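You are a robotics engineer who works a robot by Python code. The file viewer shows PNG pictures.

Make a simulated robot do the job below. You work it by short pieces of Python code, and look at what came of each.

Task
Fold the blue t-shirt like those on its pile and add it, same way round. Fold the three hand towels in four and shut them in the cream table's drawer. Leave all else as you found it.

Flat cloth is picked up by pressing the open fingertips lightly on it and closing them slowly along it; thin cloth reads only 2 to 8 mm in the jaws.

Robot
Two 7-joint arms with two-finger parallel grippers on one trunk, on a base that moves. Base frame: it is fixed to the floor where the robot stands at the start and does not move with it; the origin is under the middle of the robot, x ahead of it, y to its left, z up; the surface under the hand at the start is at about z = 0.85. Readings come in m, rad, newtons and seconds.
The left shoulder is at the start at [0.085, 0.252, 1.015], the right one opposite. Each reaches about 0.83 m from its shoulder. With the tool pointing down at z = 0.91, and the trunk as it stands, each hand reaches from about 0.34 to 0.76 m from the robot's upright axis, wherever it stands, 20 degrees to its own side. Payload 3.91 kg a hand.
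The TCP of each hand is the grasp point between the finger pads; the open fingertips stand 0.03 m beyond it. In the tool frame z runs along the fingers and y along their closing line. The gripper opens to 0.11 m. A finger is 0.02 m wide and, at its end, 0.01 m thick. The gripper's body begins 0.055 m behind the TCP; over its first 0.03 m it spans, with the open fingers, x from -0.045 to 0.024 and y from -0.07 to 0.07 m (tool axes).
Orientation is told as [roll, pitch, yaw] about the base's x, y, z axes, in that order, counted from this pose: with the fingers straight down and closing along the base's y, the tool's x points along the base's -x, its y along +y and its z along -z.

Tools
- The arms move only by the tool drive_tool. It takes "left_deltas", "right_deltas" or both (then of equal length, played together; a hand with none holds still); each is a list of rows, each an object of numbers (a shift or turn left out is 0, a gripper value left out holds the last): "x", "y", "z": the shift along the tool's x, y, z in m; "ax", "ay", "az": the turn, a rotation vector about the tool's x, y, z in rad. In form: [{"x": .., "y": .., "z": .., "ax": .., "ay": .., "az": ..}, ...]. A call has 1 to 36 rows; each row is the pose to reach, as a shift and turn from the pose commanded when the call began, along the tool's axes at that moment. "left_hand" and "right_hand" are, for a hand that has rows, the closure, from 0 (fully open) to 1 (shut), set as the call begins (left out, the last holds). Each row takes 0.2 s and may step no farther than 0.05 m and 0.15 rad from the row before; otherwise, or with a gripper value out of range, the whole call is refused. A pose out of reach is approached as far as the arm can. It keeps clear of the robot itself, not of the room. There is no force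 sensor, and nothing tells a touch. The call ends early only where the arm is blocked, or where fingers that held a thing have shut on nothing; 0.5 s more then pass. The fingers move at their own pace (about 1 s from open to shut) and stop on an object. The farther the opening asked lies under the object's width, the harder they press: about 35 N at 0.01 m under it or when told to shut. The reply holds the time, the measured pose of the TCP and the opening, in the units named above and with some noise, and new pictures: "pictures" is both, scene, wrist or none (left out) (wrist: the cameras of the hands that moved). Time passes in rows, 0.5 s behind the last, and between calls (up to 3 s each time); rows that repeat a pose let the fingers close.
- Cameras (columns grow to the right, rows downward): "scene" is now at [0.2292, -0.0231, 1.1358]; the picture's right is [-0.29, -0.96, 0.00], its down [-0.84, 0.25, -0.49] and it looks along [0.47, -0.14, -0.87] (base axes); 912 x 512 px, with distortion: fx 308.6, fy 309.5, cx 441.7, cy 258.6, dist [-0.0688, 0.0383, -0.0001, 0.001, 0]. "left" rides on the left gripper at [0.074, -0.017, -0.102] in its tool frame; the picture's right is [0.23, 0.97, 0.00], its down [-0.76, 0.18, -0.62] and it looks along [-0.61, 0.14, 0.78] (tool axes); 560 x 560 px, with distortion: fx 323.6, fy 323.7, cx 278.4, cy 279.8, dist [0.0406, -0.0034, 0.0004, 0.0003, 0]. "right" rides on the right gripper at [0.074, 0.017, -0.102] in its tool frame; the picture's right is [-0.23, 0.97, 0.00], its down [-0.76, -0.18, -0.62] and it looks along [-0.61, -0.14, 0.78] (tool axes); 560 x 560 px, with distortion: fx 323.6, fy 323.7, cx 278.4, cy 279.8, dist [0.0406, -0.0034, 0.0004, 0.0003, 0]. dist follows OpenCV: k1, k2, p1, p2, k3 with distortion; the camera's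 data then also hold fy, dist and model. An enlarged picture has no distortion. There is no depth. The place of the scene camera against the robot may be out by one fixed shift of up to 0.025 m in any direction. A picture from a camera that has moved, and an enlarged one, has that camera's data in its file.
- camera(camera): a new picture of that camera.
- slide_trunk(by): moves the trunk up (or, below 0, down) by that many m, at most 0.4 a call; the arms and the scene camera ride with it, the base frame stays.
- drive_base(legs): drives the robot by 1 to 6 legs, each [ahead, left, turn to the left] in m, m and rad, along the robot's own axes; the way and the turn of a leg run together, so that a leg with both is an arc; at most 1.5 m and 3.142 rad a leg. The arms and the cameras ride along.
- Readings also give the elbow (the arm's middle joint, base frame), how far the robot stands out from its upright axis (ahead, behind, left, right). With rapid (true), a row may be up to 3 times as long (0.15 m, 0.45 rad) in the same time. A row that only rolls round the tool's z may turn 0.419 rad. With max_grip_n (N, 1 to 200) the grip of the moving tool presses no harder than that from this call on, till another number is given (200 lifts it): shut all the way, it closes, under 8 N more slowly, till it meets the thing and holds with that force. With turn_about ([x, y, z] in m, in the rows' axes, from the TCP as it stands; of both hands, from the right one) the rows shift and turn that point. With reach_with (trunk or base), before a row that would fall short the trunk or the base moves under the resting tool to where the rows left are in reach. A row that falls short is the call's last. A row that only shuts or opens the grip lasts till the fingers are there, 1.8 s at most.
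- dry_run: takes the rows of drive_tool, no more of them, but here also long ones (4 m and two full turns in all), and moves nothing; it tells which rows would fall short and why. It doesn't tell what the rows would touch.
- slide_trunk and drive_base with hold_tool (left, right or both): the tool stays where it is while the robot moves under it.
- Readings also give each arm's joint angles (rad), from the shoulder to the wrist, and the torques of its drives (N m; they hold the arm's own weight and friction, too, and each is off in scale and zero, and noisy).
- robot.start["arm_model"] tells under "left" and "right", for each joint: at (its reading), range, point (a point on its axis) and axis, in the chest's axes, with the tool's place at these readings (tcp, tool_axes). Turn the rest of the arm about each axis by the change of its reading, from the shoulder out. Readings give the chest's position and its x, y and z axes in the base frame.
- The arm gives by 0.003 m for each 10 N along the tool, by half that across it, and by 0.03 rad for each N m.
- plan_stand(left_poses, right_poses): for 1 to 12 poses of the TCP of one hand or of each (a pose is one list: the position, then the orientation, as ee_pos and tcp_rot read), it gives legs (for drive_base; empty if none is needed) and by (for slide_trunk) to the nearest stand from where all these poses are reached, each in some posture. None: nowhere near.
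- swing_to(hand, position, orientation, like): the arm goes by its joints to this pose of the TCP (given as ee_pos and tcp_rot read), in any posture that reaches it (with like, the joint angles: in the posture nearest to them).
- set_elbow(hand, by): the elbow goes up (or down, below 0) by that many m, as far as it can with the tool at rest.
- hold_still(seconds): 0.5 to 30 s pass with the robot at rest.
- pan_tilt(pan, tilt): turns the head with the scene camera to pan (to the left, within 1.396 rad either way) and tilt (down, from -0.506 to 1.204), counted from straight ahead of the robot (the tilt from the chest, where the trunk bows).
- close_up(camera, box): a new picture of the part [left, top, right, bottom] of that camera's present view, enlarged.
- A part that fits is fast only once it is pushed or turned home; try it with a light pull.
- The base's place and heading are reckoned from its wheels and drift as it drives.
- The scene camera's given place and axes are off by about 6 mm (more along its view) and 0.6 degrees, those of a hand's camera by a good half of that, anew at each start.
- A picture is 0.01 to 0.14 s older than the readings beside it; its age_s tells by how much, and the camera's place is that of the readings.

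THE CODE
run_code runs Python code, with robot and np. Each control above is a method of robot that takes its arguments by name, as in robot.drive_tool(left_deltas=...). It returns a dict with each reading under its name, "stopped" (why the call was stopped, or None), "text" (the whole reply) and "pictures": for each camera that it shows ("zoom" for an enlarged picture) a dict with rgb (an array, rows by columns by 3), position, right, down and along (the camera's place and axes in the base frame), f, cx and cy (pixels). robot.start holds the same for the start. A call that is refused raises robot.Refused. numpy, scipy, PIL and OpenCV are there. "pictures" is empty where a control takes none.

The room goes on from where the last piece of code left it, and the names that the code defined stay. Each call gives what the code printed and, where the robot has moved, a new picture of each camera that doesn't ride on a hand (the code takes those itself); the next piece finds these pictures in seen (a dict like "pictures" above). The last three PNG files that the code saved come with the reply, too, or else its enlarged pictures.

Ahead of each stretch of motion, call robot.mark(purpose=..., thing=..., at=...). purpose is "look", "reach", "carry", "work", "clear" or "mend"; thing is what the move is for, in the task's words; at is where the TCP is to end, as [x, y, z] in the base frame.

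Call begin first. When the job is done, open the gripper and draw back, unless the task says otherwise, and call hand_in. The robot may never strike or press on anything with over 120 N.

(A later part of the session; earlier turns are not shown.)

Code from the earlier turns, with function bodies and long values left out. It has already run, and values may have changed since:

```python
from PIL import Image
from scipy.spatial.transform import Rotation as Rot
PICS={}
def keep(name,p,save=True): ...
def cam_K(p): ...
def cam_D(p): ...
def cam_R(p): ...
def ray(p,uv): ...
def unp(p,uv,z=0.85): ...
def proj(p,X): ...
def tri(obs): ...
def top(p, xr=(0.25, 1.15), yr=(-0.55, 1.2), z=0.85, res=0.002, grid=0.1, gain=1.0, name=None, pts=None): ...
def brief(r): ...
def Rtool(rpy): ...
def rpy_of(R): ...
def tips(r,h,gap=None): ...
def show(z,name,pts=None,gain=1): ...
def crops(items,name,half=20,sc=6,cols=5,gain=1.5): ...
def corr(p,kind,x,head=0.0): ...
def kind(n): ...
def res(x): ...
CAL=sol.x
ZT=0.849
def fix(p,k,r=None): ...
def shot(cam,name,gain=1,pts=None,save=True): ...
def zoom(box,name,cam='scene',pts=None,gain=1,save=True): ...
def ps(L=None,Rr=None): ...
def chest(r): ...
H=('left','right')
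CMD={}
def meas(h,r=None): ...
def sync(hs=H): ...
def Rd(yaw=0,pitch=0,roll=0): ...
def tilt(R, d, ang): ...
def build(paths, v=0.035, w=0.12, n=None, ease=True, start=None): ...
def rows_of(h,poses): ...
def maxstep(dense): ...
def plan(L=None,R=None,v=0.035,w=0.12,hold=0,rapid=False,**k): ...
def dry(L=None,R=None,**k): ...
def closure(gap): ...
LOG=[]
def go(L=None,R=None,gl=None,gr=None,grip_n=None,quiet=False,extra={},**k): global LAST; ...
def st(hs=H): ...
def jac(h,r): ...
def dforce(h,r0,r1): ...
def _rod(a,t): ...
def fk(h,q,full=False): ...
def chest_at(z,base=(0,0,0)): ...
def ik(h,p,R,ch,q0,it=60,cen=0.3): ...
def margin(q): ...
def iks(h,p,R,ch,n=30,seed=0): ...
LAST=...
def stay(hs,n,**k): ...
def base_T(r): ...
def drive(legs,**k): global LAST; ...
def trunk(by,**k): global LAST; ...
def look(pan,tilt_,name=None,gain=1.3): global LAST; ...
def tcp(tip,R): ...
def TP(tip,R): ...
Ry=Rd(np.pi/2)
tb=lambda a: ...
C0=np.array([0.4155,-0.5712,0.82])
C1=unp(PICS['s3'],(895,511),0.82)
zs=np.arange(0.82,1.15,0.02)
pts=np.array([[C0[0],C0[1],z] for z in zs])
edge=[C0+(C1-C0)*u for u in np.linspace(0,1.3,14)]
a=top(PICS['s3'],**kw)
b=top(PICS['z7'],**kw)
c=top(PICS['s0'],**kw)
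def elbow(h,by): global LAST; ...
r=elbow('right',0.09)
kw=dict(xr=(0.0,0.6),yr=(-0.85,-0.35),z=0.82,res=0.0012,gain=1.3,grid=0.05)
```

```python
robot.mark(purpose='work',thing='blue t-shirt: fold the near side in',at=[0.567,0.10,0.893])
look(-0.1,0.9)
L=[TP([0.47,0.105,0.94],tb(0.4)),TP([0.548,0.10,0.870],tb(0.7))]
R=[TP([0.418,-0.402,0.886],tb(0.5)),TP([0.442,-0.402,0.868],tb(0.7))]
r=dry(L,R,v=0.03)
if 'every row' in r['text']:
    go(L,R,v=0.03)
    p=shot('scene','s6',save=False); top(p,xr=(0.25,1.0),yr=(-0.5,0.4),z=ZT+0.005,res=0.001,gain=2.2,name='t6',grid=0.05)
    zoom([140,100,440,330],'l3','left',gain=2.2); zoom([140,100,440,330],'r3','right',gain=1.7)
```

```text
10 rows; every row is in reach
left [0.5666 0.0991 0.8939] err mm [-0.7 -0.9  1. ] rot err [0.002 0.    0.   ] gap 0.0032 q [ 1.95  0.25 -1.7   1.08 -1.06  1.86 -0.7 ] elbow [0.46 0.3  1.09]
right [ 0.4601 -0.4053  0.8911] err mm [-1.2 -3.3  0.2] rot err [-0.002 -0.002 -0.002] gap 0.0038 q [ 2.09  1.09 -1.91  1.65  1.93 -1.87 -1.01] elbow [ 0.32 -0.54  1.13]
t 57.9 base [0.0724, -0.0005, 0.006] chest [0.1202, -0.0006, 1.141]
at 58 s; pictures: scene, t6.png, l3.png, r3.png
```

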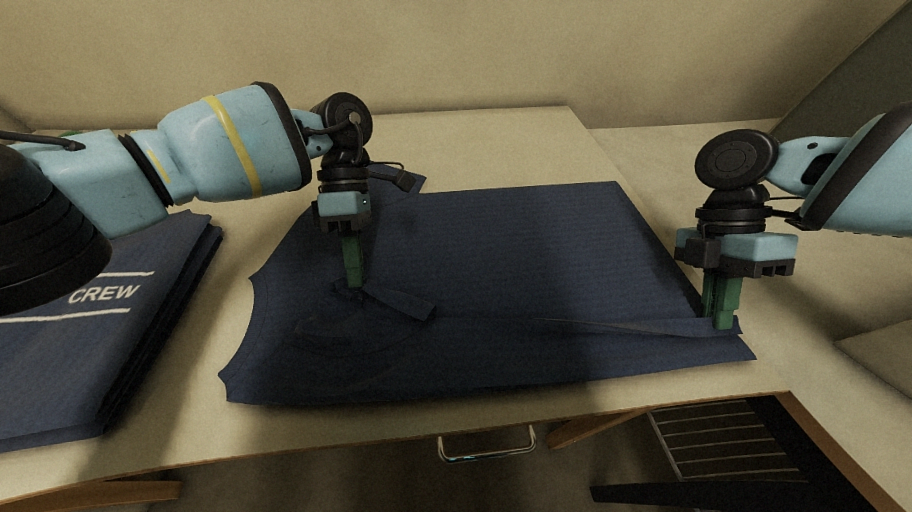

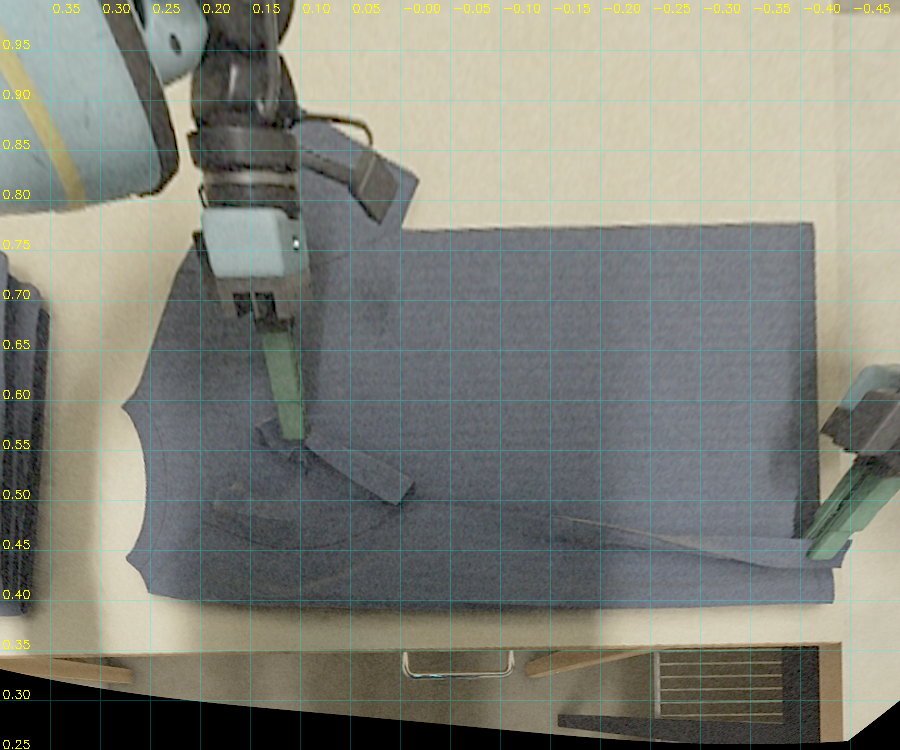

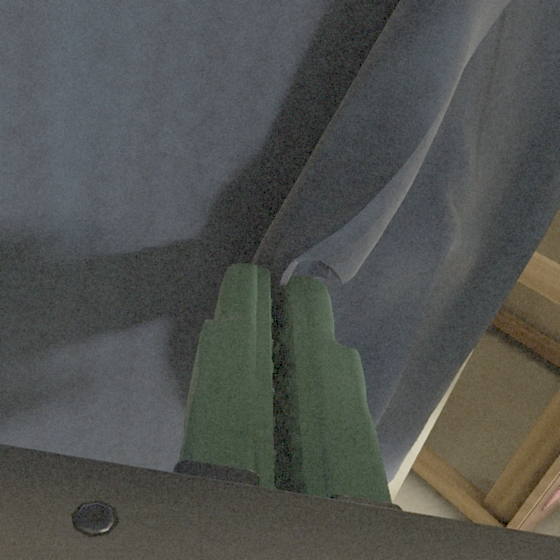

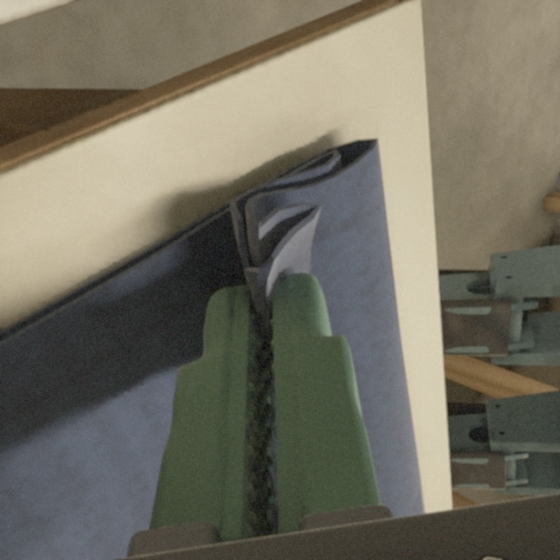

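```python
robot.mark(purpose='clear',thing='blue t-shirt',at=[0.64,0.10,0.98])
L=[TP([0.550,0.10,0.873],tb(0.7)),TP([0.585,0.10,0.885],tb(0.6)),TP([0.64,0.10,0.95],tb(0.0))]
R=[TP([0.444,-0.402,0.871],tb(0.7)),TP([0.485,-0.402,0.882],tb(0.6)),TP([0.56,-0.39,0.95],tb(0.0))]
r=dry(L,R,v=0.025)
if 'every row' in r['text']:
    go(L[:1],R[:1],gl=0.025,gr=0.025,grip_n=25,n=2,ease=False,quiet=True)
    go(L[1:],R[1:],v=0.025)
    p=shot('scene','s6',save=False); top(p,xr=(0.25,1.0),yr=(-0.5,0.4),z=ZT+0.005,res=0.001,gain=2.2,name='t6',grid=0.05)
    zoom([190,240,520,430],'z6',gain=2.4); zoom([480,260,810,430],'z7',gain=2.2)
```

```text
9 rows; every row is in reach
left [0.6398 0.0981 0.9806] err mm [-0.2 -1.9  0.6] rot err [0.002 0.    0.   ] gap 0.0252 q [ 2.2   0.37 -1.68  1.41 -1.42  1.54 -0.55] elbow [0.46 0.34 1.18]
right [ 0.5582 -0.3933  0.9797] err mm [-1.8 -3.3 -0.3] rot err [-0.004  0.002 -0.005] gap 0.0246 q [ 2.3   1.18 -1.77  1.8   1.67 -1.58 -0.94] elbow [ 0.29 -0.55  1.16]
t 61.4 base [0.0723, -0.0005, 0.004] chest [0.1203, -0.0006, 1.1408]
at 61 s; pictures: scene, t6.png, z6.png, z7.png
```

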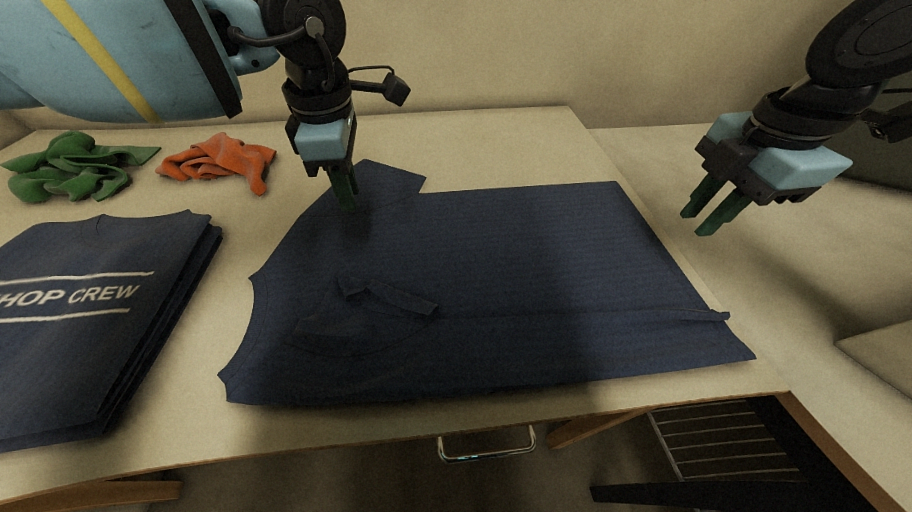

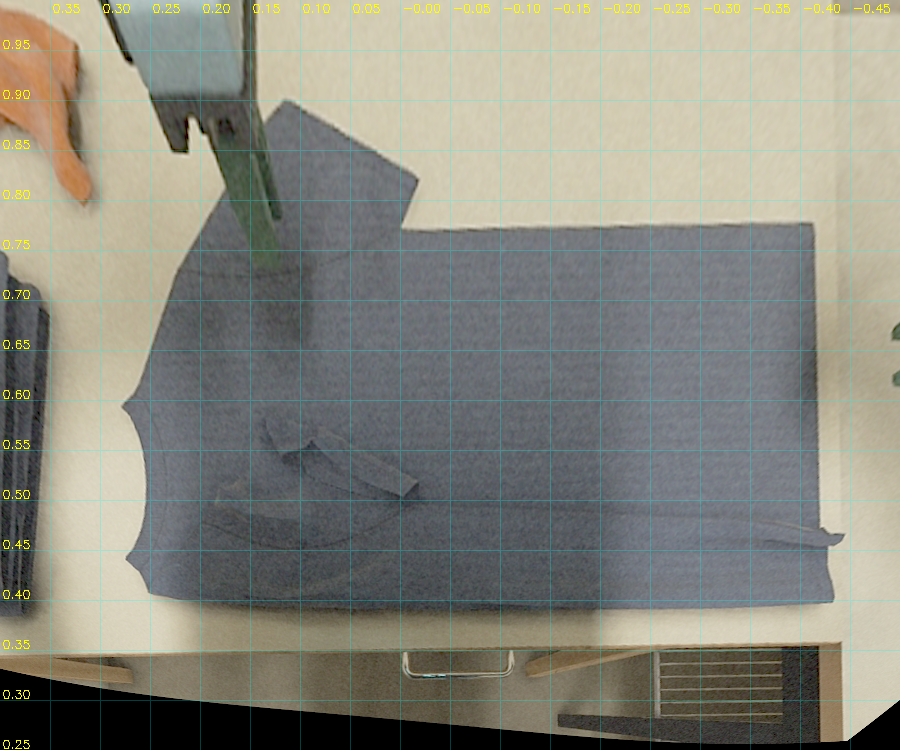

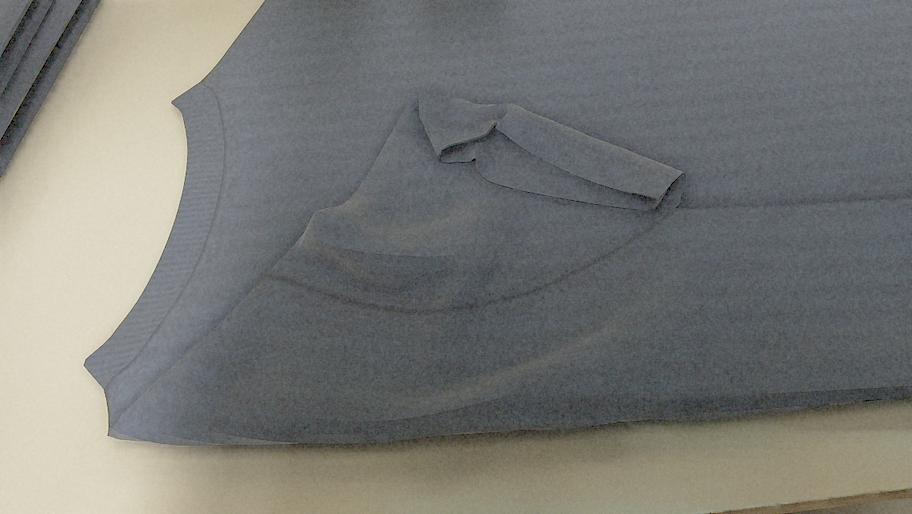

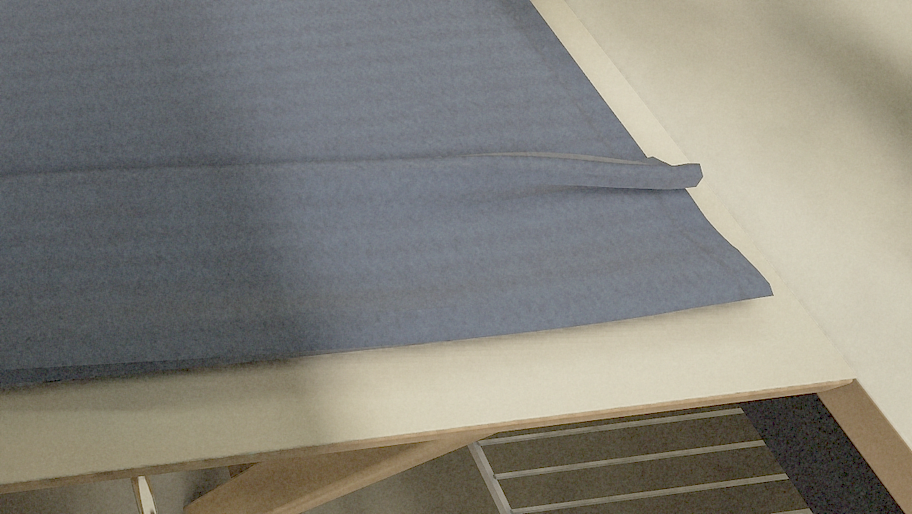

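```python
robot.mark(purpose='reach',thing='blue t-shirt, far sleeve and far hem corner',at=[0.868,0.108,0.878])
drive([[0.128,0,0]])
L=[([0.866,0.108,0.93],Ry),([0.866,0.108,0.895],None)]
R=[([0.748,-0.397,0.93],Ry),([0.748,-0.397,0.895],None)]
r=dry(L,R,v=0.03)
if 'every row' in r['text']:
    go(L,R,v=0.03,gl=0.036,gr=0.036)
    for h in H:
        z=zoom([140,100,440,330],h[0]+'3',h,gain=2,pts=np.c_[tips(LAST,h)[:,:2]+(CAL[21:23] if h=='left' else CAL[24:26]),np.full(8,ZT+0.003)])
```

```text
left [0.7664 0.1014 0.9809] err mm [-2.   4.7  0.9] rot err [0.002 0.    0.005] gap 0.0252 q [ 2.2   0.37 -1.68  1.41 -1.42  1.54 -0.55] elbow [0.58 0.35 1.18]
right [ 0.6868 -0.3906  0.9799] err mm [-0.6  2.6 -0.1] rot err [-0.004  0.002  0.   ] gap 0.0246 q [ 2.3   1.18 -1.77  1.8   1.67 -1.58 -0.94] elbow [ 0.42 -0.55  1.16]
t 63.2 base [0.2005, -0.0027, 0.002] chest [0.2477, 0.0003, 1.1409]
7 rows; every row is in reach
left [0.8647 0.1128 0.8953] err mm [-1.3  4.8  0.3] rot err [0.003 0.    0.001] gap 0.0362 q [ 2.02  0.12 -1.71  0.74 -1.48  1.46 -0.95] elbow [0.6  0.26 1.12]
right [ 0.7479 -0.3954  0.8941] err mm [-0.1  1.6 -0.9] rot err [-0.007  0.004 -0.002] gap 0.0357 q [ 2.11  1.01 -1.81  1.53  1.61 -1.39 -1.05] elbow [ 0.47 -0.52  1.14]
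t 65.0 base [0.2007, -0.0027, 0.002] chest [0.2482, 0.0004, 1.1418]
at 65 s; pictures: scene, l3.png, r3.png
```

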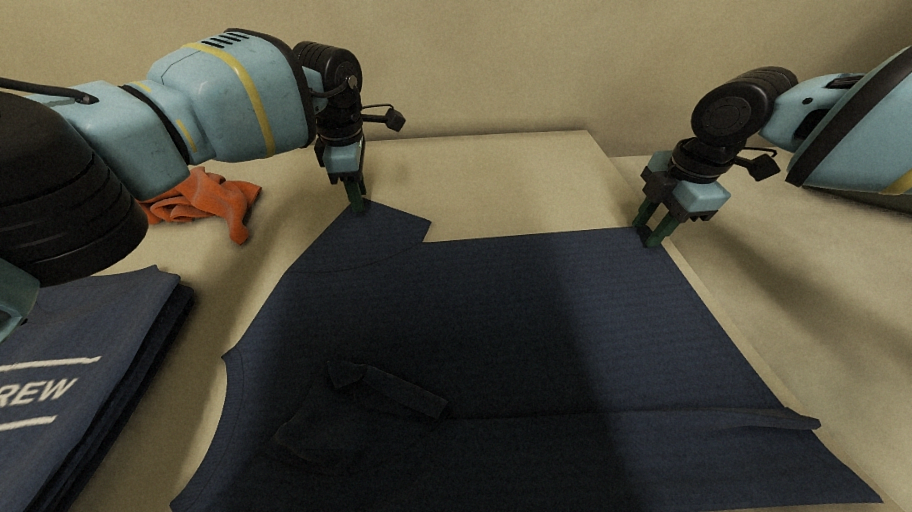

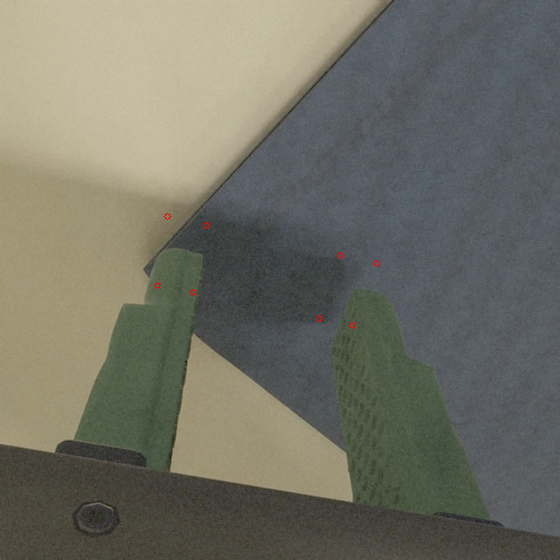

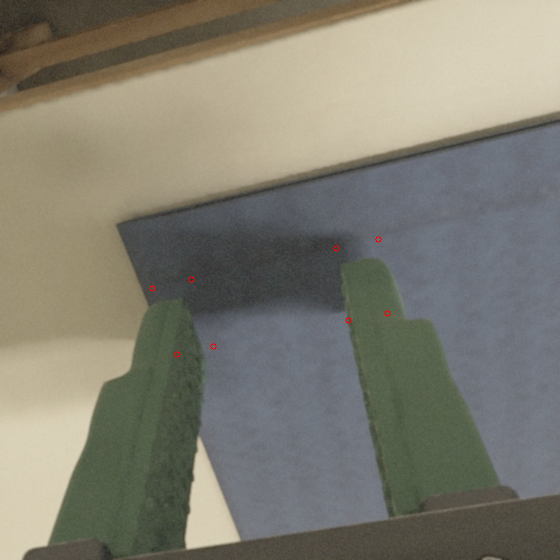

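```python
def drive(legs,**k):
    global LAST
    r0=LAST; r=robot.drive_base(legs=[[float(a) for a in l] for l in legs],**k); LAST=r; LOG.append(r)
    if r['stopped']: print('STOPPED',r['text']); sync(); st(); return r
    ht=k.get('hold_tool')
    for h in H:
        if ht in (h,'both'): continue
        p0,Ra=meas(h,r0); p1,Rb=meas(h,r); p,R=CMD[h]
        y0=np.array(r0['chest axes'])[1]; y1=np.array(r['chest axes'])[1]
        D=Rot.from_euler('z',np.arctan2(y1[1],y1[0])-np.arctan2(y0[1],y0[0])).as_matrix()
        CMD[h]=(p1+D@(p-p0),D@R)
    st(); return r
def press(zs,fmin=4,step=0.003,xy={},maxit=4,ref=None,v=0.008):
    # lower the hands to zs, then on by steps until each presses with fmin
    r0=ref or LAST; tz=dict(zs); act=list(zs)
    for it in range(maxit):
        go(**{('L' if h=='left' else 'R'):[(np.r_[xy.get(h,CMD[h][0][:2]),tz[h]],None)] for h in act},v=v,ease=False,quiet=True)
        F={h:dforce(h,r0,LAST) for h in zs}; print({h:(F[h].round(1).tolist(),LAST[h+'_ee_pos'][2],round(tz[h],4)) for h in zs})
        act=[h for h in act if F[h][2]<fmin]
        if not act: return True
        for h in act: tz[h]-=step
    return False
CMD['left']=(CMD['left'][0]+[-0.001,0.0045,0],CMD['left'][1]); CMD['right']=(CMD['right'][0]+[0,0.0015,0],CMD['right'][1])
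r0=LAST
ok=press({'left':0.877,'right':0.880},xy={'left':[0.864,0.113],'right':[0.748,-0.400]})
if ok:
    stay(H,6,gl=0,gr=0,grip_n=6)
    zoom([200,140,400,320],'l3','left',gain=2); zoom([180,120,400,300],'r3','right',gain=1.5)
    p=shot('scene','s6',save=False); top(p,xr=(0.25,1.0),yr=(-0.5,0.4),z=ZT+0.005,res=0.001,gain=2.2,name='t6',grid=0.05)
```

```text
{'left': ([1.3, -0.3, -0.5], 0.8783, 0.877), 'right': ([-1.8, 1.2, 9.7], 0.8835, 0.88)}
{'left': ([-0.9, 0.1, 3.6], 0.8774, 0.874), 'right': ([-1.3, 1.3, 9.5], 0.8836, 0.88)}
{'left': ([-0.2, 1.5, 7.7], 0.8772, 0.871), 'right': ([-1.0, 1.2, 9.3], 0.8836, 0.88)}
left [0.8635 0.1136 0.8769] err mm [-0.5  0.6  5.9] rot err [0.    0.    0.005] gap 0.0043 q [ 1.98  0.11 -1.72  0.72 -1.49  1.43 -0.96] elbow [0.6  0.26 1.11]
right [ 0.748  -0.3989  0.884 ] err mm [0.  1.1 4. ] rot err [ 0.002  0.002 -0.002] gap 0.0064 q [ 2.08  1.01 -1.8   1.51  1.61 -1.37 -1.07] elbow [ 0.47 -0.52  1.13]
t 70.7 base [0.2007, -0.0027, 0.002] chest [0.2468, 0.0005, 1.1419]
at 71 s; pictures: scene, l3.png, r3.png, t6.png
```

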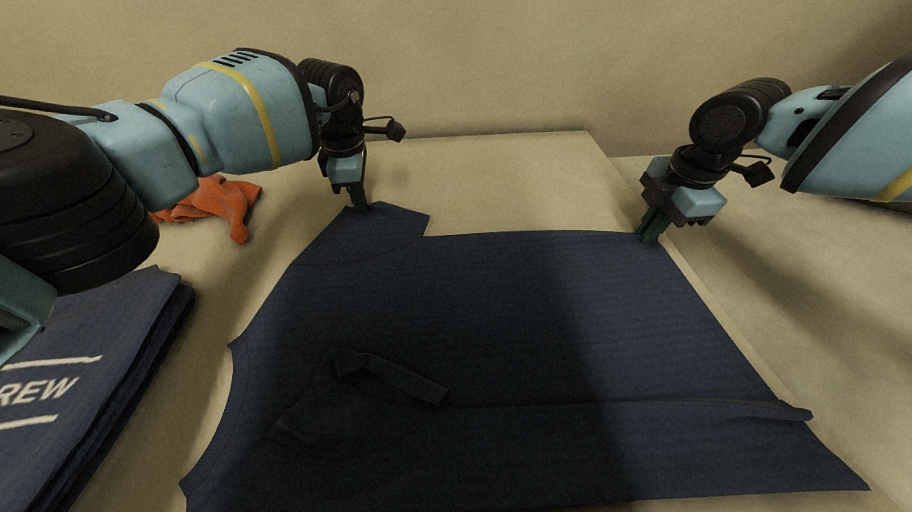

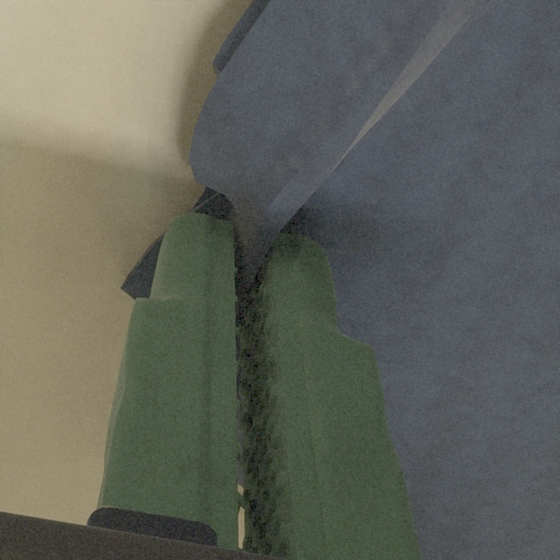

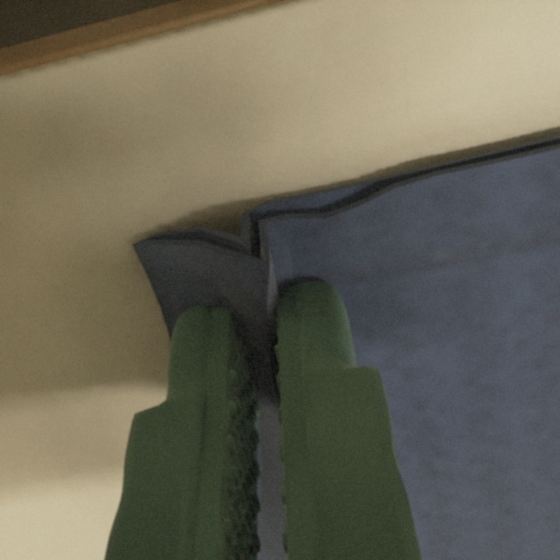

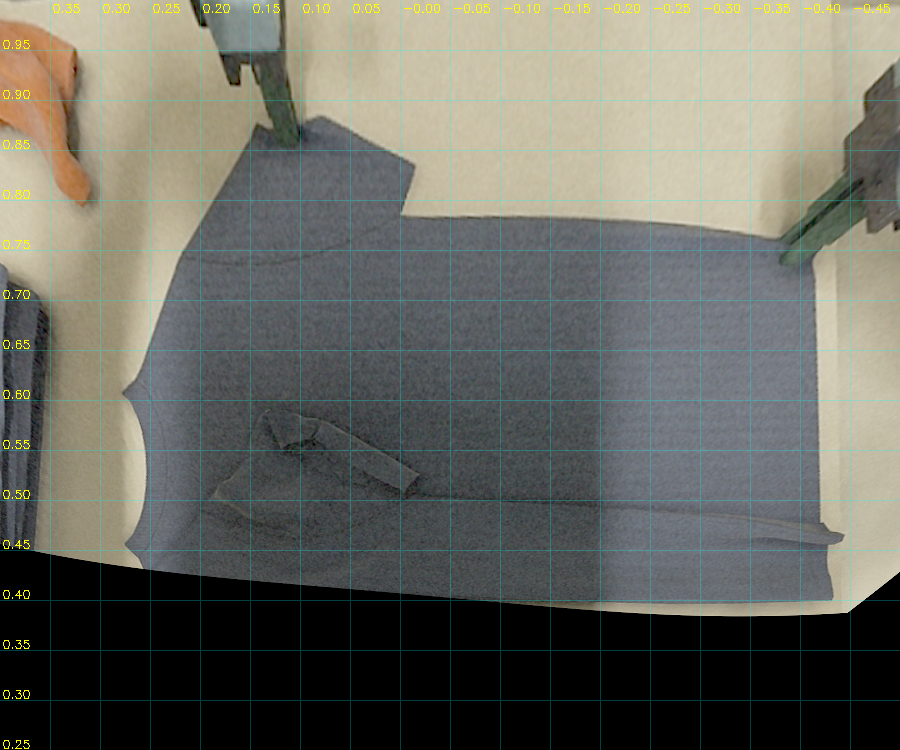

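```python
robot.mark(purpose='work',thing='blue t-shirt: fold the far side in',at=[0.494,0.113,0.893])
tf=lambda a:tilt(Ry,[1,0],a)
L=[TP([0.853,0.113,0.866],Ry),TP([0.727,0.115,0.987],tf(0.1))]
R=[TP([0.746,-0.400,0.866],Ry),TP([0.737,-0.400,0.880],tf(0.15))]
r=dry(L,R,v=0.03)
if 'every row' in r['text']:
    go(L,R,v=0.03,gl=0,gr=0,grip_n=25)
    if min(LAST['left_finger_gap'],LAST['right_finger_gap'])>0.0015:
        drive([[-0.11,0,0]])
    p=shot('scene','s6',save=False); top(p,xr=(0.25,1.0),yr=(-0.5,0.4),z=ZT+0.005,res=0.001,gain=2.2,name='t6',grid=0.05)
    for a in (0.4,0.6):
        dry([TP([0.513,0.113,0.870],tf(a))],[TP([0.615,-0.400,0.868],tf(0.7))],v=0.03)
```

```text
9 rows; every row is in reach
left [0.7241 0.1151 1.0182] err mm [0.1 0.1 1.3] rot err [0.002 0.006 0.005] gap 0.0035 q [ 2.28  0.5  -1.66  1.7  -1.45  1.54 -0.38] elbow [0.56 0.39 1.2 ]
right [ 0.7326 -0.3989  0.9097] err mm [0.1 1.1 0. ] rot err [-0.007  0.005 -0.002] gap 0.0052 q [ 2.16  1.14 -1.82  1.72  1.51 -1.31 -0.97] elbow [ 0.44 -0.54  1.14]
t 72.8 base [0.2007, -0.0027, 0.002] chest [0.2485, 0.0005, 1.1403]
left [0.6163 0.1141 1.0173] err mm [0.1 0.1 1.3] rot err [ 0.    -0.001  0.006] gap 0.0035 q [ 2.28  0.5  -1.66  1.7  -1.46  1.53 -0.38] elbow [0.45 0.39 1.2 ]
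right [ 0.6249 -0.3998  0.9092] err mm [0.1 1.1 0. ] rot err [-0.007  0.007 -0.001] gap 0.0052 q [ 2.16  1.14 -1.82  1.72  1.51 -1.31 -0.97] elbow [ 0.33 -0.54  1.14]
t 74.7 base [0.0914, -0.0019, 0.007] chest [0.1412, -0.0001, 1.1404]
8 rows; every row is in reach
8 rows; every row is in reach
at 75 s; pictures: scene, t6.png
```

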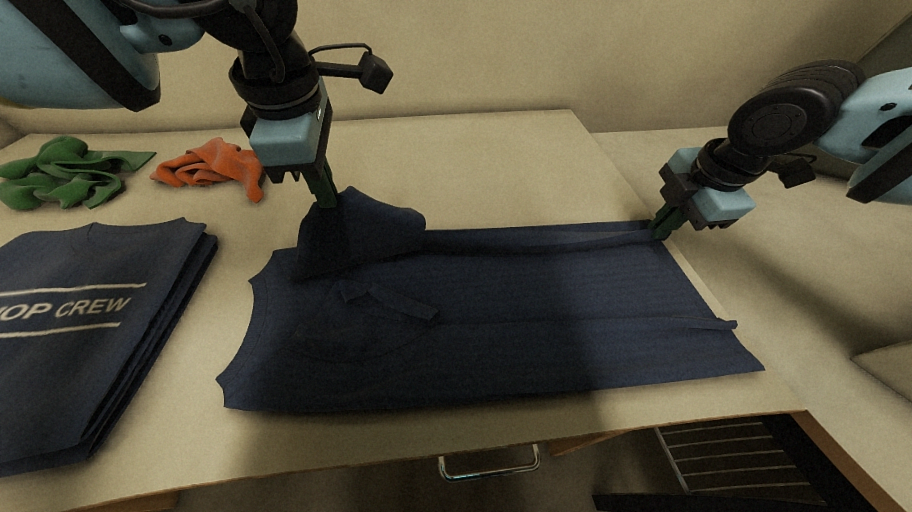

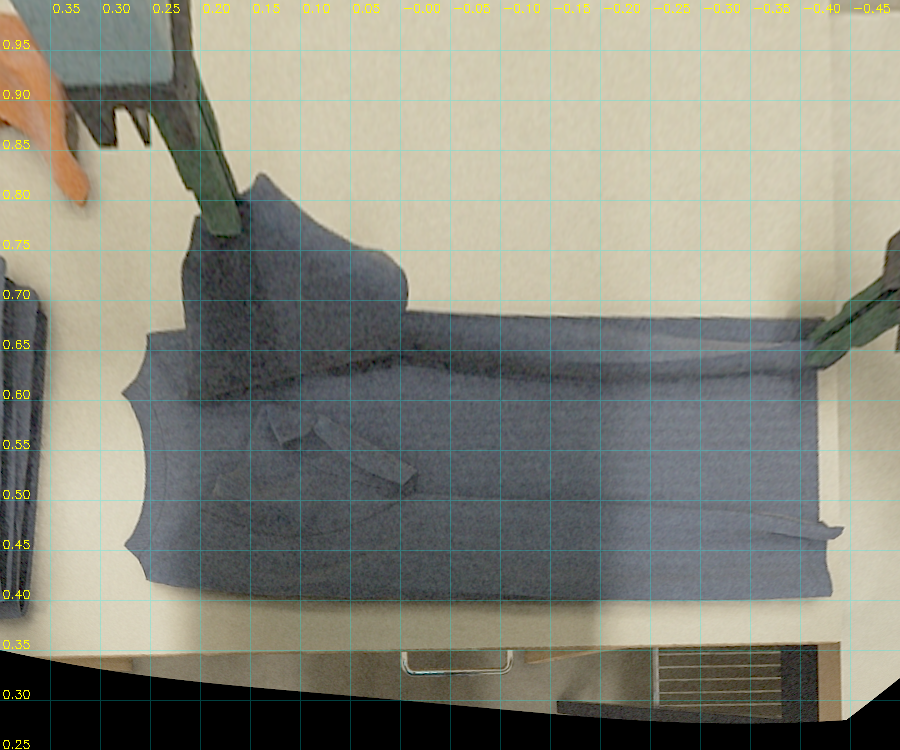

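```python
go([TP([0.51,0.113,0.873],tf(0.6))],[TP([0.608,-0.400,0.868],tf(0.7))],v=0.03)
p=shot('scene','s6',save=False); top(p,xr=(0.25,1.0),yr=(-0.5,0.4),z=ZT+0.005,res=0.001,gain=2.2,name='t6',grid=0.05)
zoom([140,100,440,330],'l3','left',gain=2.2); zoom([140,100,440,330],'r3','right',gain=1.7)
```

```text
left [0.4928 0.1125 0.8997] err mm [-0.3 -0.5  1.9] rot err [-0.005  0.001  0.01 ] gap 0.0035 q [ 2.12  0.54 -1.94  2.44 -2.35  1.54  0.44] elbow [0.46 0.4  1.14]
right [ 0.5883 -0.3984  0.8916] err mm [-0.4  1.6  0.7] rot err [-0.003  0.007  0.   ] gap 0.0049 q [ 2.    1.45 -1.84  2.17  0.78 -0.87 -0.53] elbow [ 0.23 -0.58  1.12]
t 76.9 base [0.0912, -0.0019, 0.007] chest [0.1406, -0.0001, 1.1396]
at 78 s; pictures: scene, t6.png, l3.png, r3.png
```

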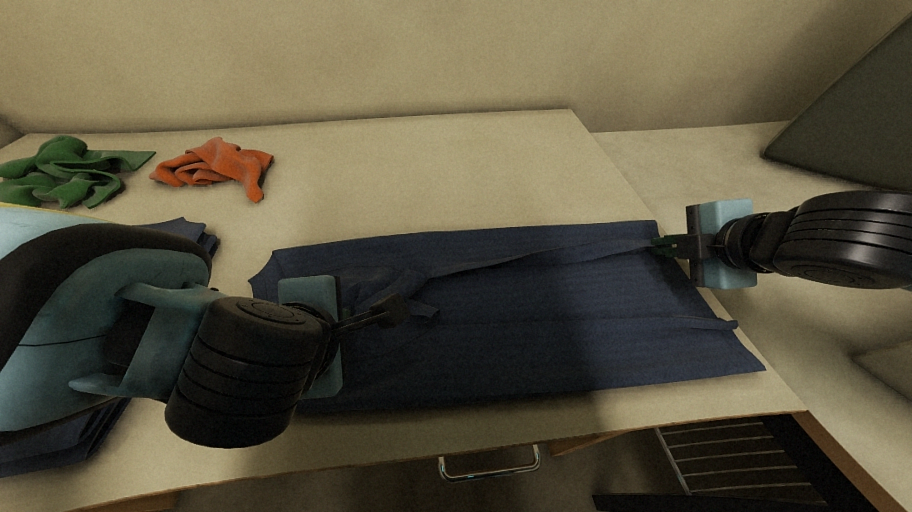

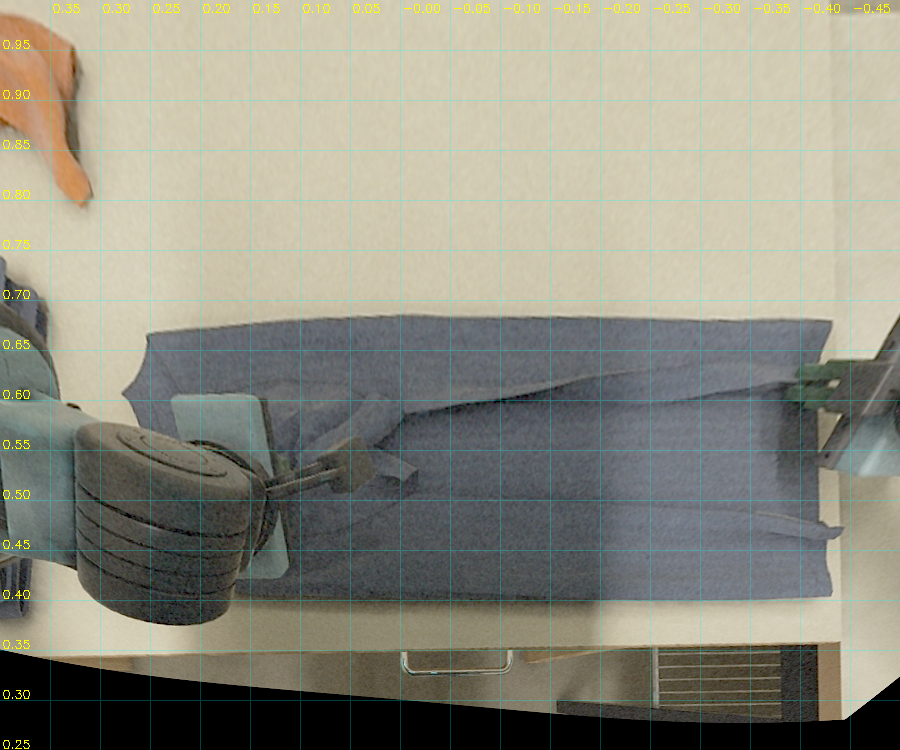

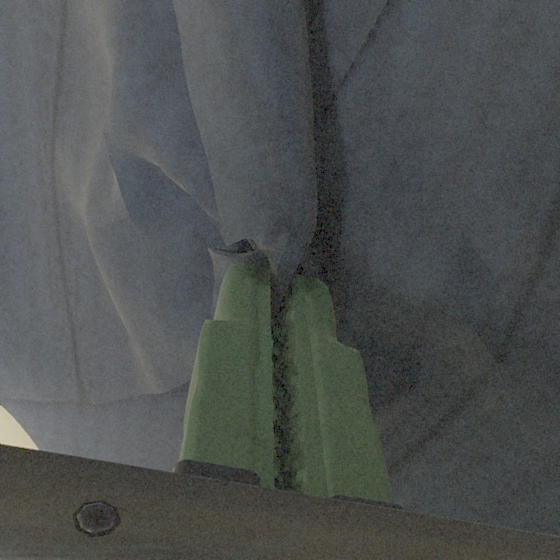

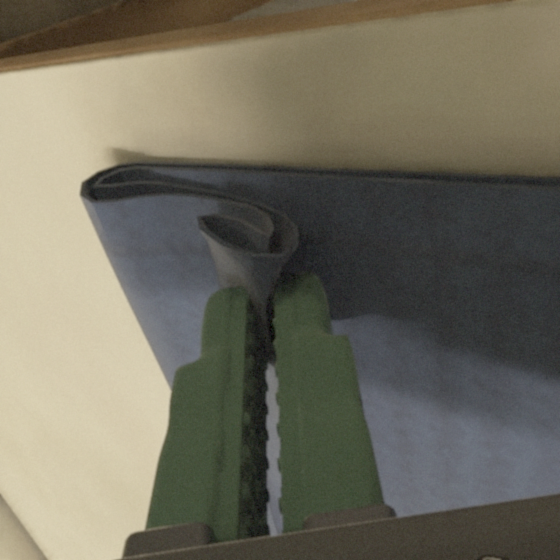

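```python
robot.mark(purpose='clear',thing='blue t-shirt',at=[0.52,0.10,0.99])
L=[TP([0.507,0.113,0.877],tf(0.6)),TP([0.478,0.113,0.892],tf(0.4)),TP([0.49,0.10,0.96],tf(0.0))]
R=[TP([0.604,-0.400,0.872],tf(0.7)),TP([0.572,-0.400,0.884],tf(0.5)),TP([0.54,-0.385,0.96],tf(0.0))]
r=dry(L,R,v=0.025)
if 'every row' in r['text']:
    go(L[:1],R[:1],gl=0.025,gr=0.025,n=2,ease=False,quiet=True)
    go(L[1:],R[1:],v=0.025)
    p=shot('scene','s6',save=False); top(p,xr=(0.25,1.0),yr=(-0.5,0.4),z=ZT+0.005,res=0.001,gain=2.2,name='t6',grid=0.05)
    shot('left','l3',gain=2.2); zoom([480,200,810,400],'z7',gain=2.2)
```

```text
9 rows; every row is in reach
left [0.4894 0.0992 0.9919] err mm [-0.6 -0.8  1.9] rot err [-0.004 -0.004  0.007] gap 0.0244 q [ 2.24  0.56 -1.62  2.11 -1.4   1.53 -0.03] elbow [0.45 0.41 1.19]
right [ 0.5397 -0.3831  0.9911] err mm [-0.3  1.9  1.1] rot err [-0.007  0.004  0.002] gap 0.0249 q [ 2.29  1.26 -1.7   1.96  1.67 -1.64 -0.86] elbow [ 0.29 -0.56  1.16]
t 80.5 base [0.0912, -0.0019, 0.007] chest [0.1401, 0.0, 1.1405]
at 81 s; pictures: scene, t6.png, l3.png, z7.png
```

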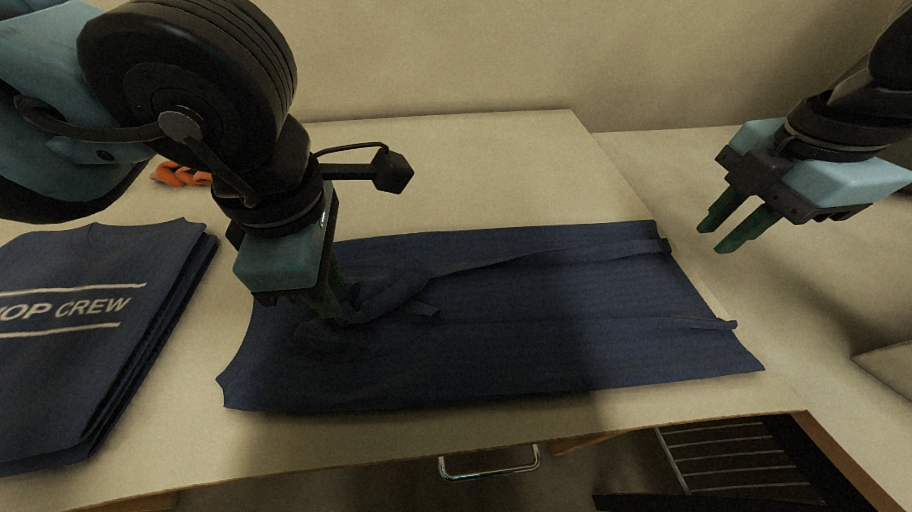

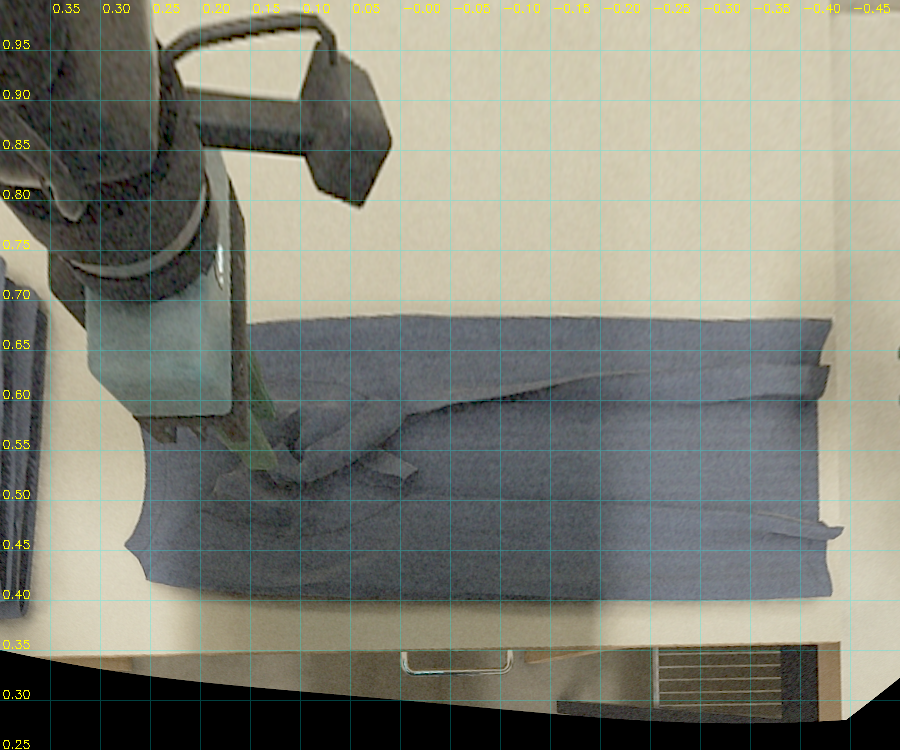

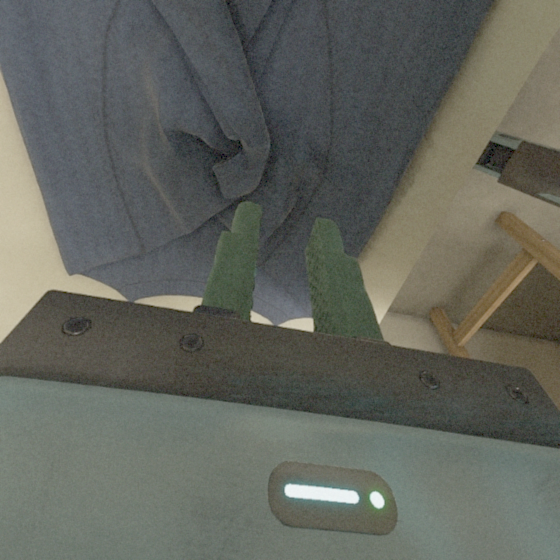

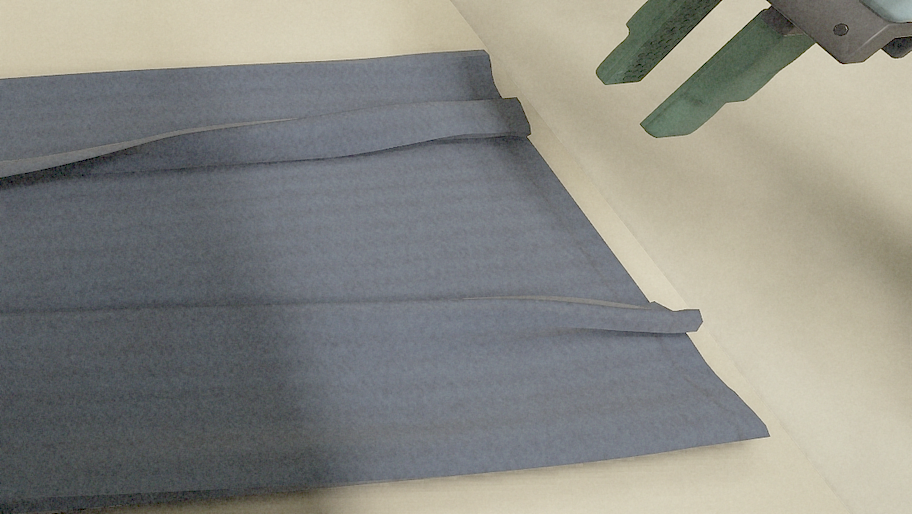

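```python
import itertools
QN={'left':np.array([2.2,0.5,-1.65,1.8,-1.45,1.5,-0.3]),'right':np.array([2.2,1.1,-1.75,1.7,1.6,-1.5,-1.0])}
def segdist(a,b,c,d):
    u=np.linspace(0,1,8)[:,None]; A=a+u*(b-a); B=c+u*(d-c)
    return np.linalg.norm(A[:,None]-B[None],axis=2).min()
def evalstand(base,cz,pairs,verbose=False):
    ch=chest_at(cz,base); worst=9; q={h:QN[h].copy() for h in H}; dmin=9; info=[]
    for pr in pairs:
        S={}
        for h,(p,R) in pr.items():
            q[h],e,el=ik(h,p,R,ch,q[h],it=30,cen=0.1)
            if e>0.003: 
                if verbose: print(h,'fail',p,e,q[h].round(2))
                return -1,0,None
            pp,RR,P,A=fk(h,q[h],True); P=ch[0]+P@ch[1].T; S[h]=[P[1],P[3],P[5],np.array(p)]
            worst=min(worst,margin(q[h]))
            wl=ch[1].T@(P[5]-ch[0]); info.append((h,el,wl))
            if verbose: print(h,np.round(p,3),q[h].round(2),'el',el.round(2),'wrist in chest',wl.round(2))
        if len(S)==2:
            dmin=min(dmin,min(segdist(S['left'][i],S['left'][i+1],S['right'][j],S['right'][j+1]) for i in range(3) for j in range(3)))
    return worst,dmin,info
ty=lambda a:tilt(Ry,[0,-1],a)
start=[{'left':TP([0.655,-0.405,0.852],Ry),'right':TP([0.43,-0.405,0.852],Ry)}]
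peak=[{'left':TP([0.637,-0.08,1.16],ty(0.2)),'right':TP([0.447,-0.08,1.16],ty(0.2))}]
end=[{'left':TP([0.637,0.235,0.875],ty(0.7)),'right':TP([0.447,0.235,0.875],ty(0.7))}]
for nm,prs,bys in(('start',start+peak,(-0.1,-0.05,0,0.05)),('end',peak+end,(0.15,0.25,0.35,0.45))):
    out=[]
    for bx,by,th in itertools.product((0.0,0.06,0.12,0.18),bys,(-0.3,-0.5,-0.7,-0.9)):
        w,dm,info=evalstand((bx,by,th),1.14,prs)
        if w>0: out.append((round(w,2),round(dm,2),bx,by,th,[i[1].round(2).tolist() for i in info if i[0]=='right'][0],round(min(i[2][0] for i in info),2)))
    print(nm); [print(o) for o in sorted(out,reverse=True)[:14]]
f=lambda x:list(x[0])+list(rpy_of(x[1]))
for prs in(start+peak,peak+end):
    r=robot.plan_stand(left_poses=[f(p['left']) for p in prs],right_poses=[f(p['right']) for p in prs]); print(r['text'])
```

```text
start
(np.float64(0.16), np.float64(0.19), 0.18, 0, -0.7, [0.16, -0.55, 1.12], np.float64(0.05))
(np.float64(0.15), np.float64(0.19), 0.18, 0.05, -0.9, [0.13, -0.47, 1.12], np.float64(0.06))
(np.float64(0.15), np.float64(0.19), 0.18, -0.05, -0.5, [0.21, -0.62, 1.12], np.float64(0.05))
(np.float64(0.04), np.float64(0.19), 0.18, -0.05, -0.7, [0.19, -0.59, 1.12], np.float64(0.02))
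(np.float64(0.04), np.float64(0.19), 0.18, -0.1, -0.5, [0.26, -0.66, 1.12], np.float64(0.03))
(np.float64(0.03), np.float64(0.19), 0.18, 0, -0.9, [0.15, -0.52, 1.12], np.float64(0.02))
end
legs: None
by: None
legs: None
by: None
at 81 s; pictures: scene
```

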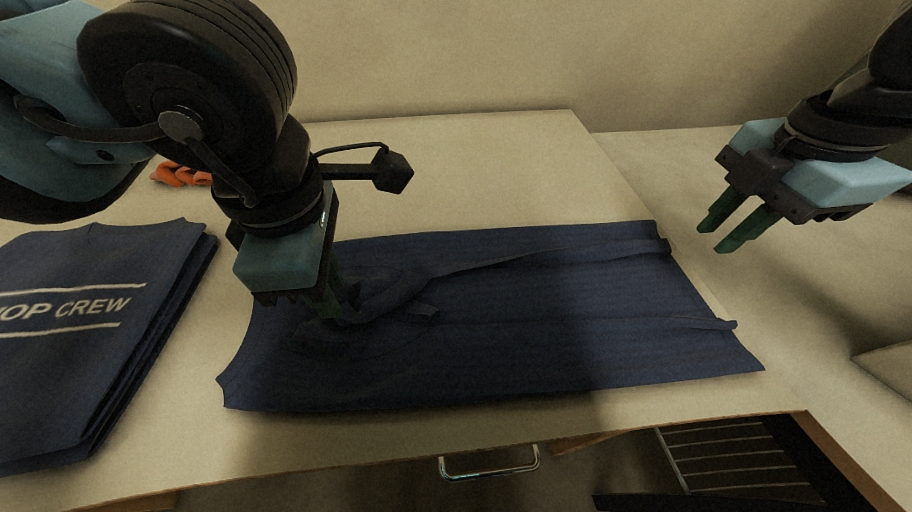

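```python
def base_now(r=None):
    r=r or LAST; y=np.array(r['chest axes'])[1]; b=r['robot x, y, heading']; return np.array([b[0],b[1],np.arctan2(-y[0],y[1])])
def Rz(t): return Rot.from_euler('z',t).as_matrix()
def emu(base,ws):
    b=base_now(); D=Rz(b[2]-base[2])
    return [(np.r_[b[:2],0]+D@(np.array(p)-np.r_[base[:2],0]),D@R) for p,R in ws]
def legs_to(b1,b0=None):
    # straight leg then the turn is merged as an arc that ends at b1
    b0=base_now() if b0 is None else np.array(b0); d=Rz(-b0[2])[:2,:2]@(np.array(b1[:2])-b0[:2]); th=b1[2]-b0[2]
    if abs(th)>1e-3:
        V=np.array([[np.sin(th),-(1-np.cos(th))],[1-np.cos(th),np.sin(th)]])/th; d=np.linalg.solve(V,d)
    return [float(d[0]),float(d[1]),float(th)]
def pair(y,z,R,xl=0.637,xr=0.447): return TP([xl,y,z],R),TP([xr,y,z],R)
for b in [(0.18,0,-0.7),(0.15,-0.05,-0.7),(0.15,-0.08,-0.6),(0.12,-0.1,-0.6)]:
    print(b)
    seq=[pair(-0.405,0.93,Ry,0.655,0.43),pair(-0.405,0.852,Ry,0.655,0.43),pair(-0.36,0.92,Ry),pair(-0.36,1.05,Ry)]
    print(evalstand(b,1.14,[dict(zip(H,x)) for x in seq[1:]],True)[:2])
    dry(emu(b,[x[0] for x in seq]),emu(b,[x[1] for x in seq]),v=0.045,w=0.14)
```

```text
(0.18, 0, -0.7)
left [ 0.655 -0.405  0.882] [ 1.99 -0.07 -1.69  0.74 -1.52  1.45 -0.06] el [ 0.61 -0.1   1.11] wrist in chest [ 0.55 -0.    0.2 ]
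right [ 0.43  -0.405  0.882] [ 2.01  0.67 -1.72  1.96  1.48 -1.43 -0.96] el [ 0.16 -0.55  1.12] wrist in chest [ 0.39 -0.15  0.12]
left [ 0.637 -0.36   0.95 ] [ 2.12  0.13 -1.67  1.17 -1.46  1.52  0.16] el [ 0.66 -0.05  1.15] wrist in chest [0.48 0.02 0.24]
right [ 0.447 -0.36   0.95 ] [ 2.12  0.56 -1.63  1.98  1.62 -1.53 -0.85] el [ 0.2  -0.54  1.15] wrist in chest [ 0.35 -0.1   0.18]
left [ 0.637 -0.36   1.08 ] [ 2.34  0.09 -1.64  1.05 -1.29  1.68  0.09] el [ 0.64 -0.05  1.23] wrist in chest [0.42 0.02 0.36]
right [ 0.447 -0.36   1.08 ] [ 2.36  0.54 -1.52  1.89  1.9  -1.68 -0.89] el [ 0.19 -0.53  1.23] wrist in chest [ 0.29 -0.1   0.29]
(np.float64(0.3221531951861376), np.float64(0.19))
18 rows; every row is in reach
(0.15, -0.05, -0.7)
left [ 0.655 -0.405  0.882] [ 2.01  0.14 -1.71  1.02 -1.53  1.43  0.01] el [ 0.63 -0.1   1.11] wrist in chest [0.54 0.05 0.2 ]
right [ 0.43  -0.405  0.882] [ 2.02  0.51 -1.72  1.92  1.49 -1.43 -0.84] el [ 0.18 -0.58  1.12] wrist in chest [ 0.38 -0.09  0.12]
left [ 0.637 -0.36   0.95 ] [ 2.13  0.31 -1.68  1.35 -1.47  1.51  0.16] el [ 0.66 -0.05  1.16] wrist in chest [0.47 0.08 0.24]
right [ 0.447 -0.36   0.95 ] [ 2.13  0.39 -1.64  1.92  1.63 -1.51 -0.75] el [ 0.22 -0.56  1.16] wrist in chest [ 0.34 -0.05  0.17]
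left [ 0.637 -0.36   1.08 ] [ 2.36  0.27 -1.64  1.24 -1.29  1.68  0.11] el [ 0.64 -0.05  1.23] wrist in chest [0.41 0.08 0.36]
right [ 0.447 -0.36   1.08 ] [ 2.36  0.38 -1.51  1.82  1.9  -1.67 -0.8 ] el [ 0.21 -0.55  1.23] wrist in chest [ 0.28 -0.05  0.29]
(np.float64(0.33037169405573064), np.float64(0.19))
20 rows; every row is in reach
(0.15, -0.08, -0.6)
left [ 0.655 -0.405  0.882] [ 2.01  0.07 -1.71  1.02 -1.53  1.43 -0.03] el [ 0.62 -0.1   1.11] wrist in chest [0.52 0.02 0.19]
right [ 0.43  -0.405  0.882] [ 2.02  0.58 -1.73  2.06  1.47 -1.43 -0.69] el [ 0.21 -0.62  1.12] wrist in chest [ 0.36 -0.11  0.11]
left [ 0.637 -0.36   0.95 ] [ 2.14  0.24 -1.68  1.35 -1.47  1.5   0.13] el [ 0.65 -0.05  1.16] wrist in chest [0.46 0.04 0.23]
right [ 0.447 -0.36   0.95 ] [ 2.13  0.45 -1.64  2.03  1.63 -1.51 -0.59] el [ 0.25 -0.6   1.16] wrist in chest [ 0.32 -0.06  0.16]
left [ 0.637 -0.36   1.08 ] [ 2.36  0.21 -1.64  1.24 -1.28  1.67  0.07] el [ 0.63 -0.05  1.23] wrist in chest [0.4  0.04 0.35]
right [ 0.447 -0.36   1.08 ] [ 2.37  0.44 -1.49  1.94  1.92 -1.66 -0.65] el [ 0.24 -0.59  1.23] wrist in chest [ 0.26 -0.06  0.28]
(np.float64(0.337753194010993), np.float64(0.19))
20 rows; every row is in reach
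(0.12, -0.1, -0.6)
left [ 0.655 -0.405  0.882] [ 2.01  0.13 -1.71  1.02 -1.53  1.43 -0.09] el [ 0.6  -0.1   1.11] wrist in chest [0.54 0.05 0.2 ]
right [ 0.43  -0.405  0.882] [ 2.02  0.47 -1.72  1.95  1.49 -1.43 -0.68] el [ 0.22 -0.62  1.12] wrist in chest [ 0.37 -0.08  0.11]
left [ 0.637 -0.36   0.95 ] [ 2.13  0.31 -1.68  1.34 -1.47  1.51  0.06] el [ 0.62 -0.05  1.16] wrist in chest [0.47 0.08 0.24]
right [ 0.447 -0.36   0.95 ] [ 2.13  0.35 -1.64  1.92  1.64 -1.51 -0.6 ] el [ 0.25 -0.6   1.16] wrist in chest [ 0.33 -0.03  0.17]
left [ 0.637 -0.36   1.08 ] [ 2.36  0.27 -1.64  1.24 -1.29  1.68 -0.  ] el [ 0.61 -0.06  1.23] wrist in chest [0.41 0.08 0.36]
right [ 0.447 -0.36   1.08 ] [ 2.36  0.33 -1.5   1.83  1.9  -1.66 -0.65] el [ 0.24 -0.58  1.23] wrist in chest [ 0.27 -0.03  0.28]
(np.float64(0.3295953482326315), np.float64(0.19))
21 rows; every row is in reach
at 81 s; pictures: scene
```

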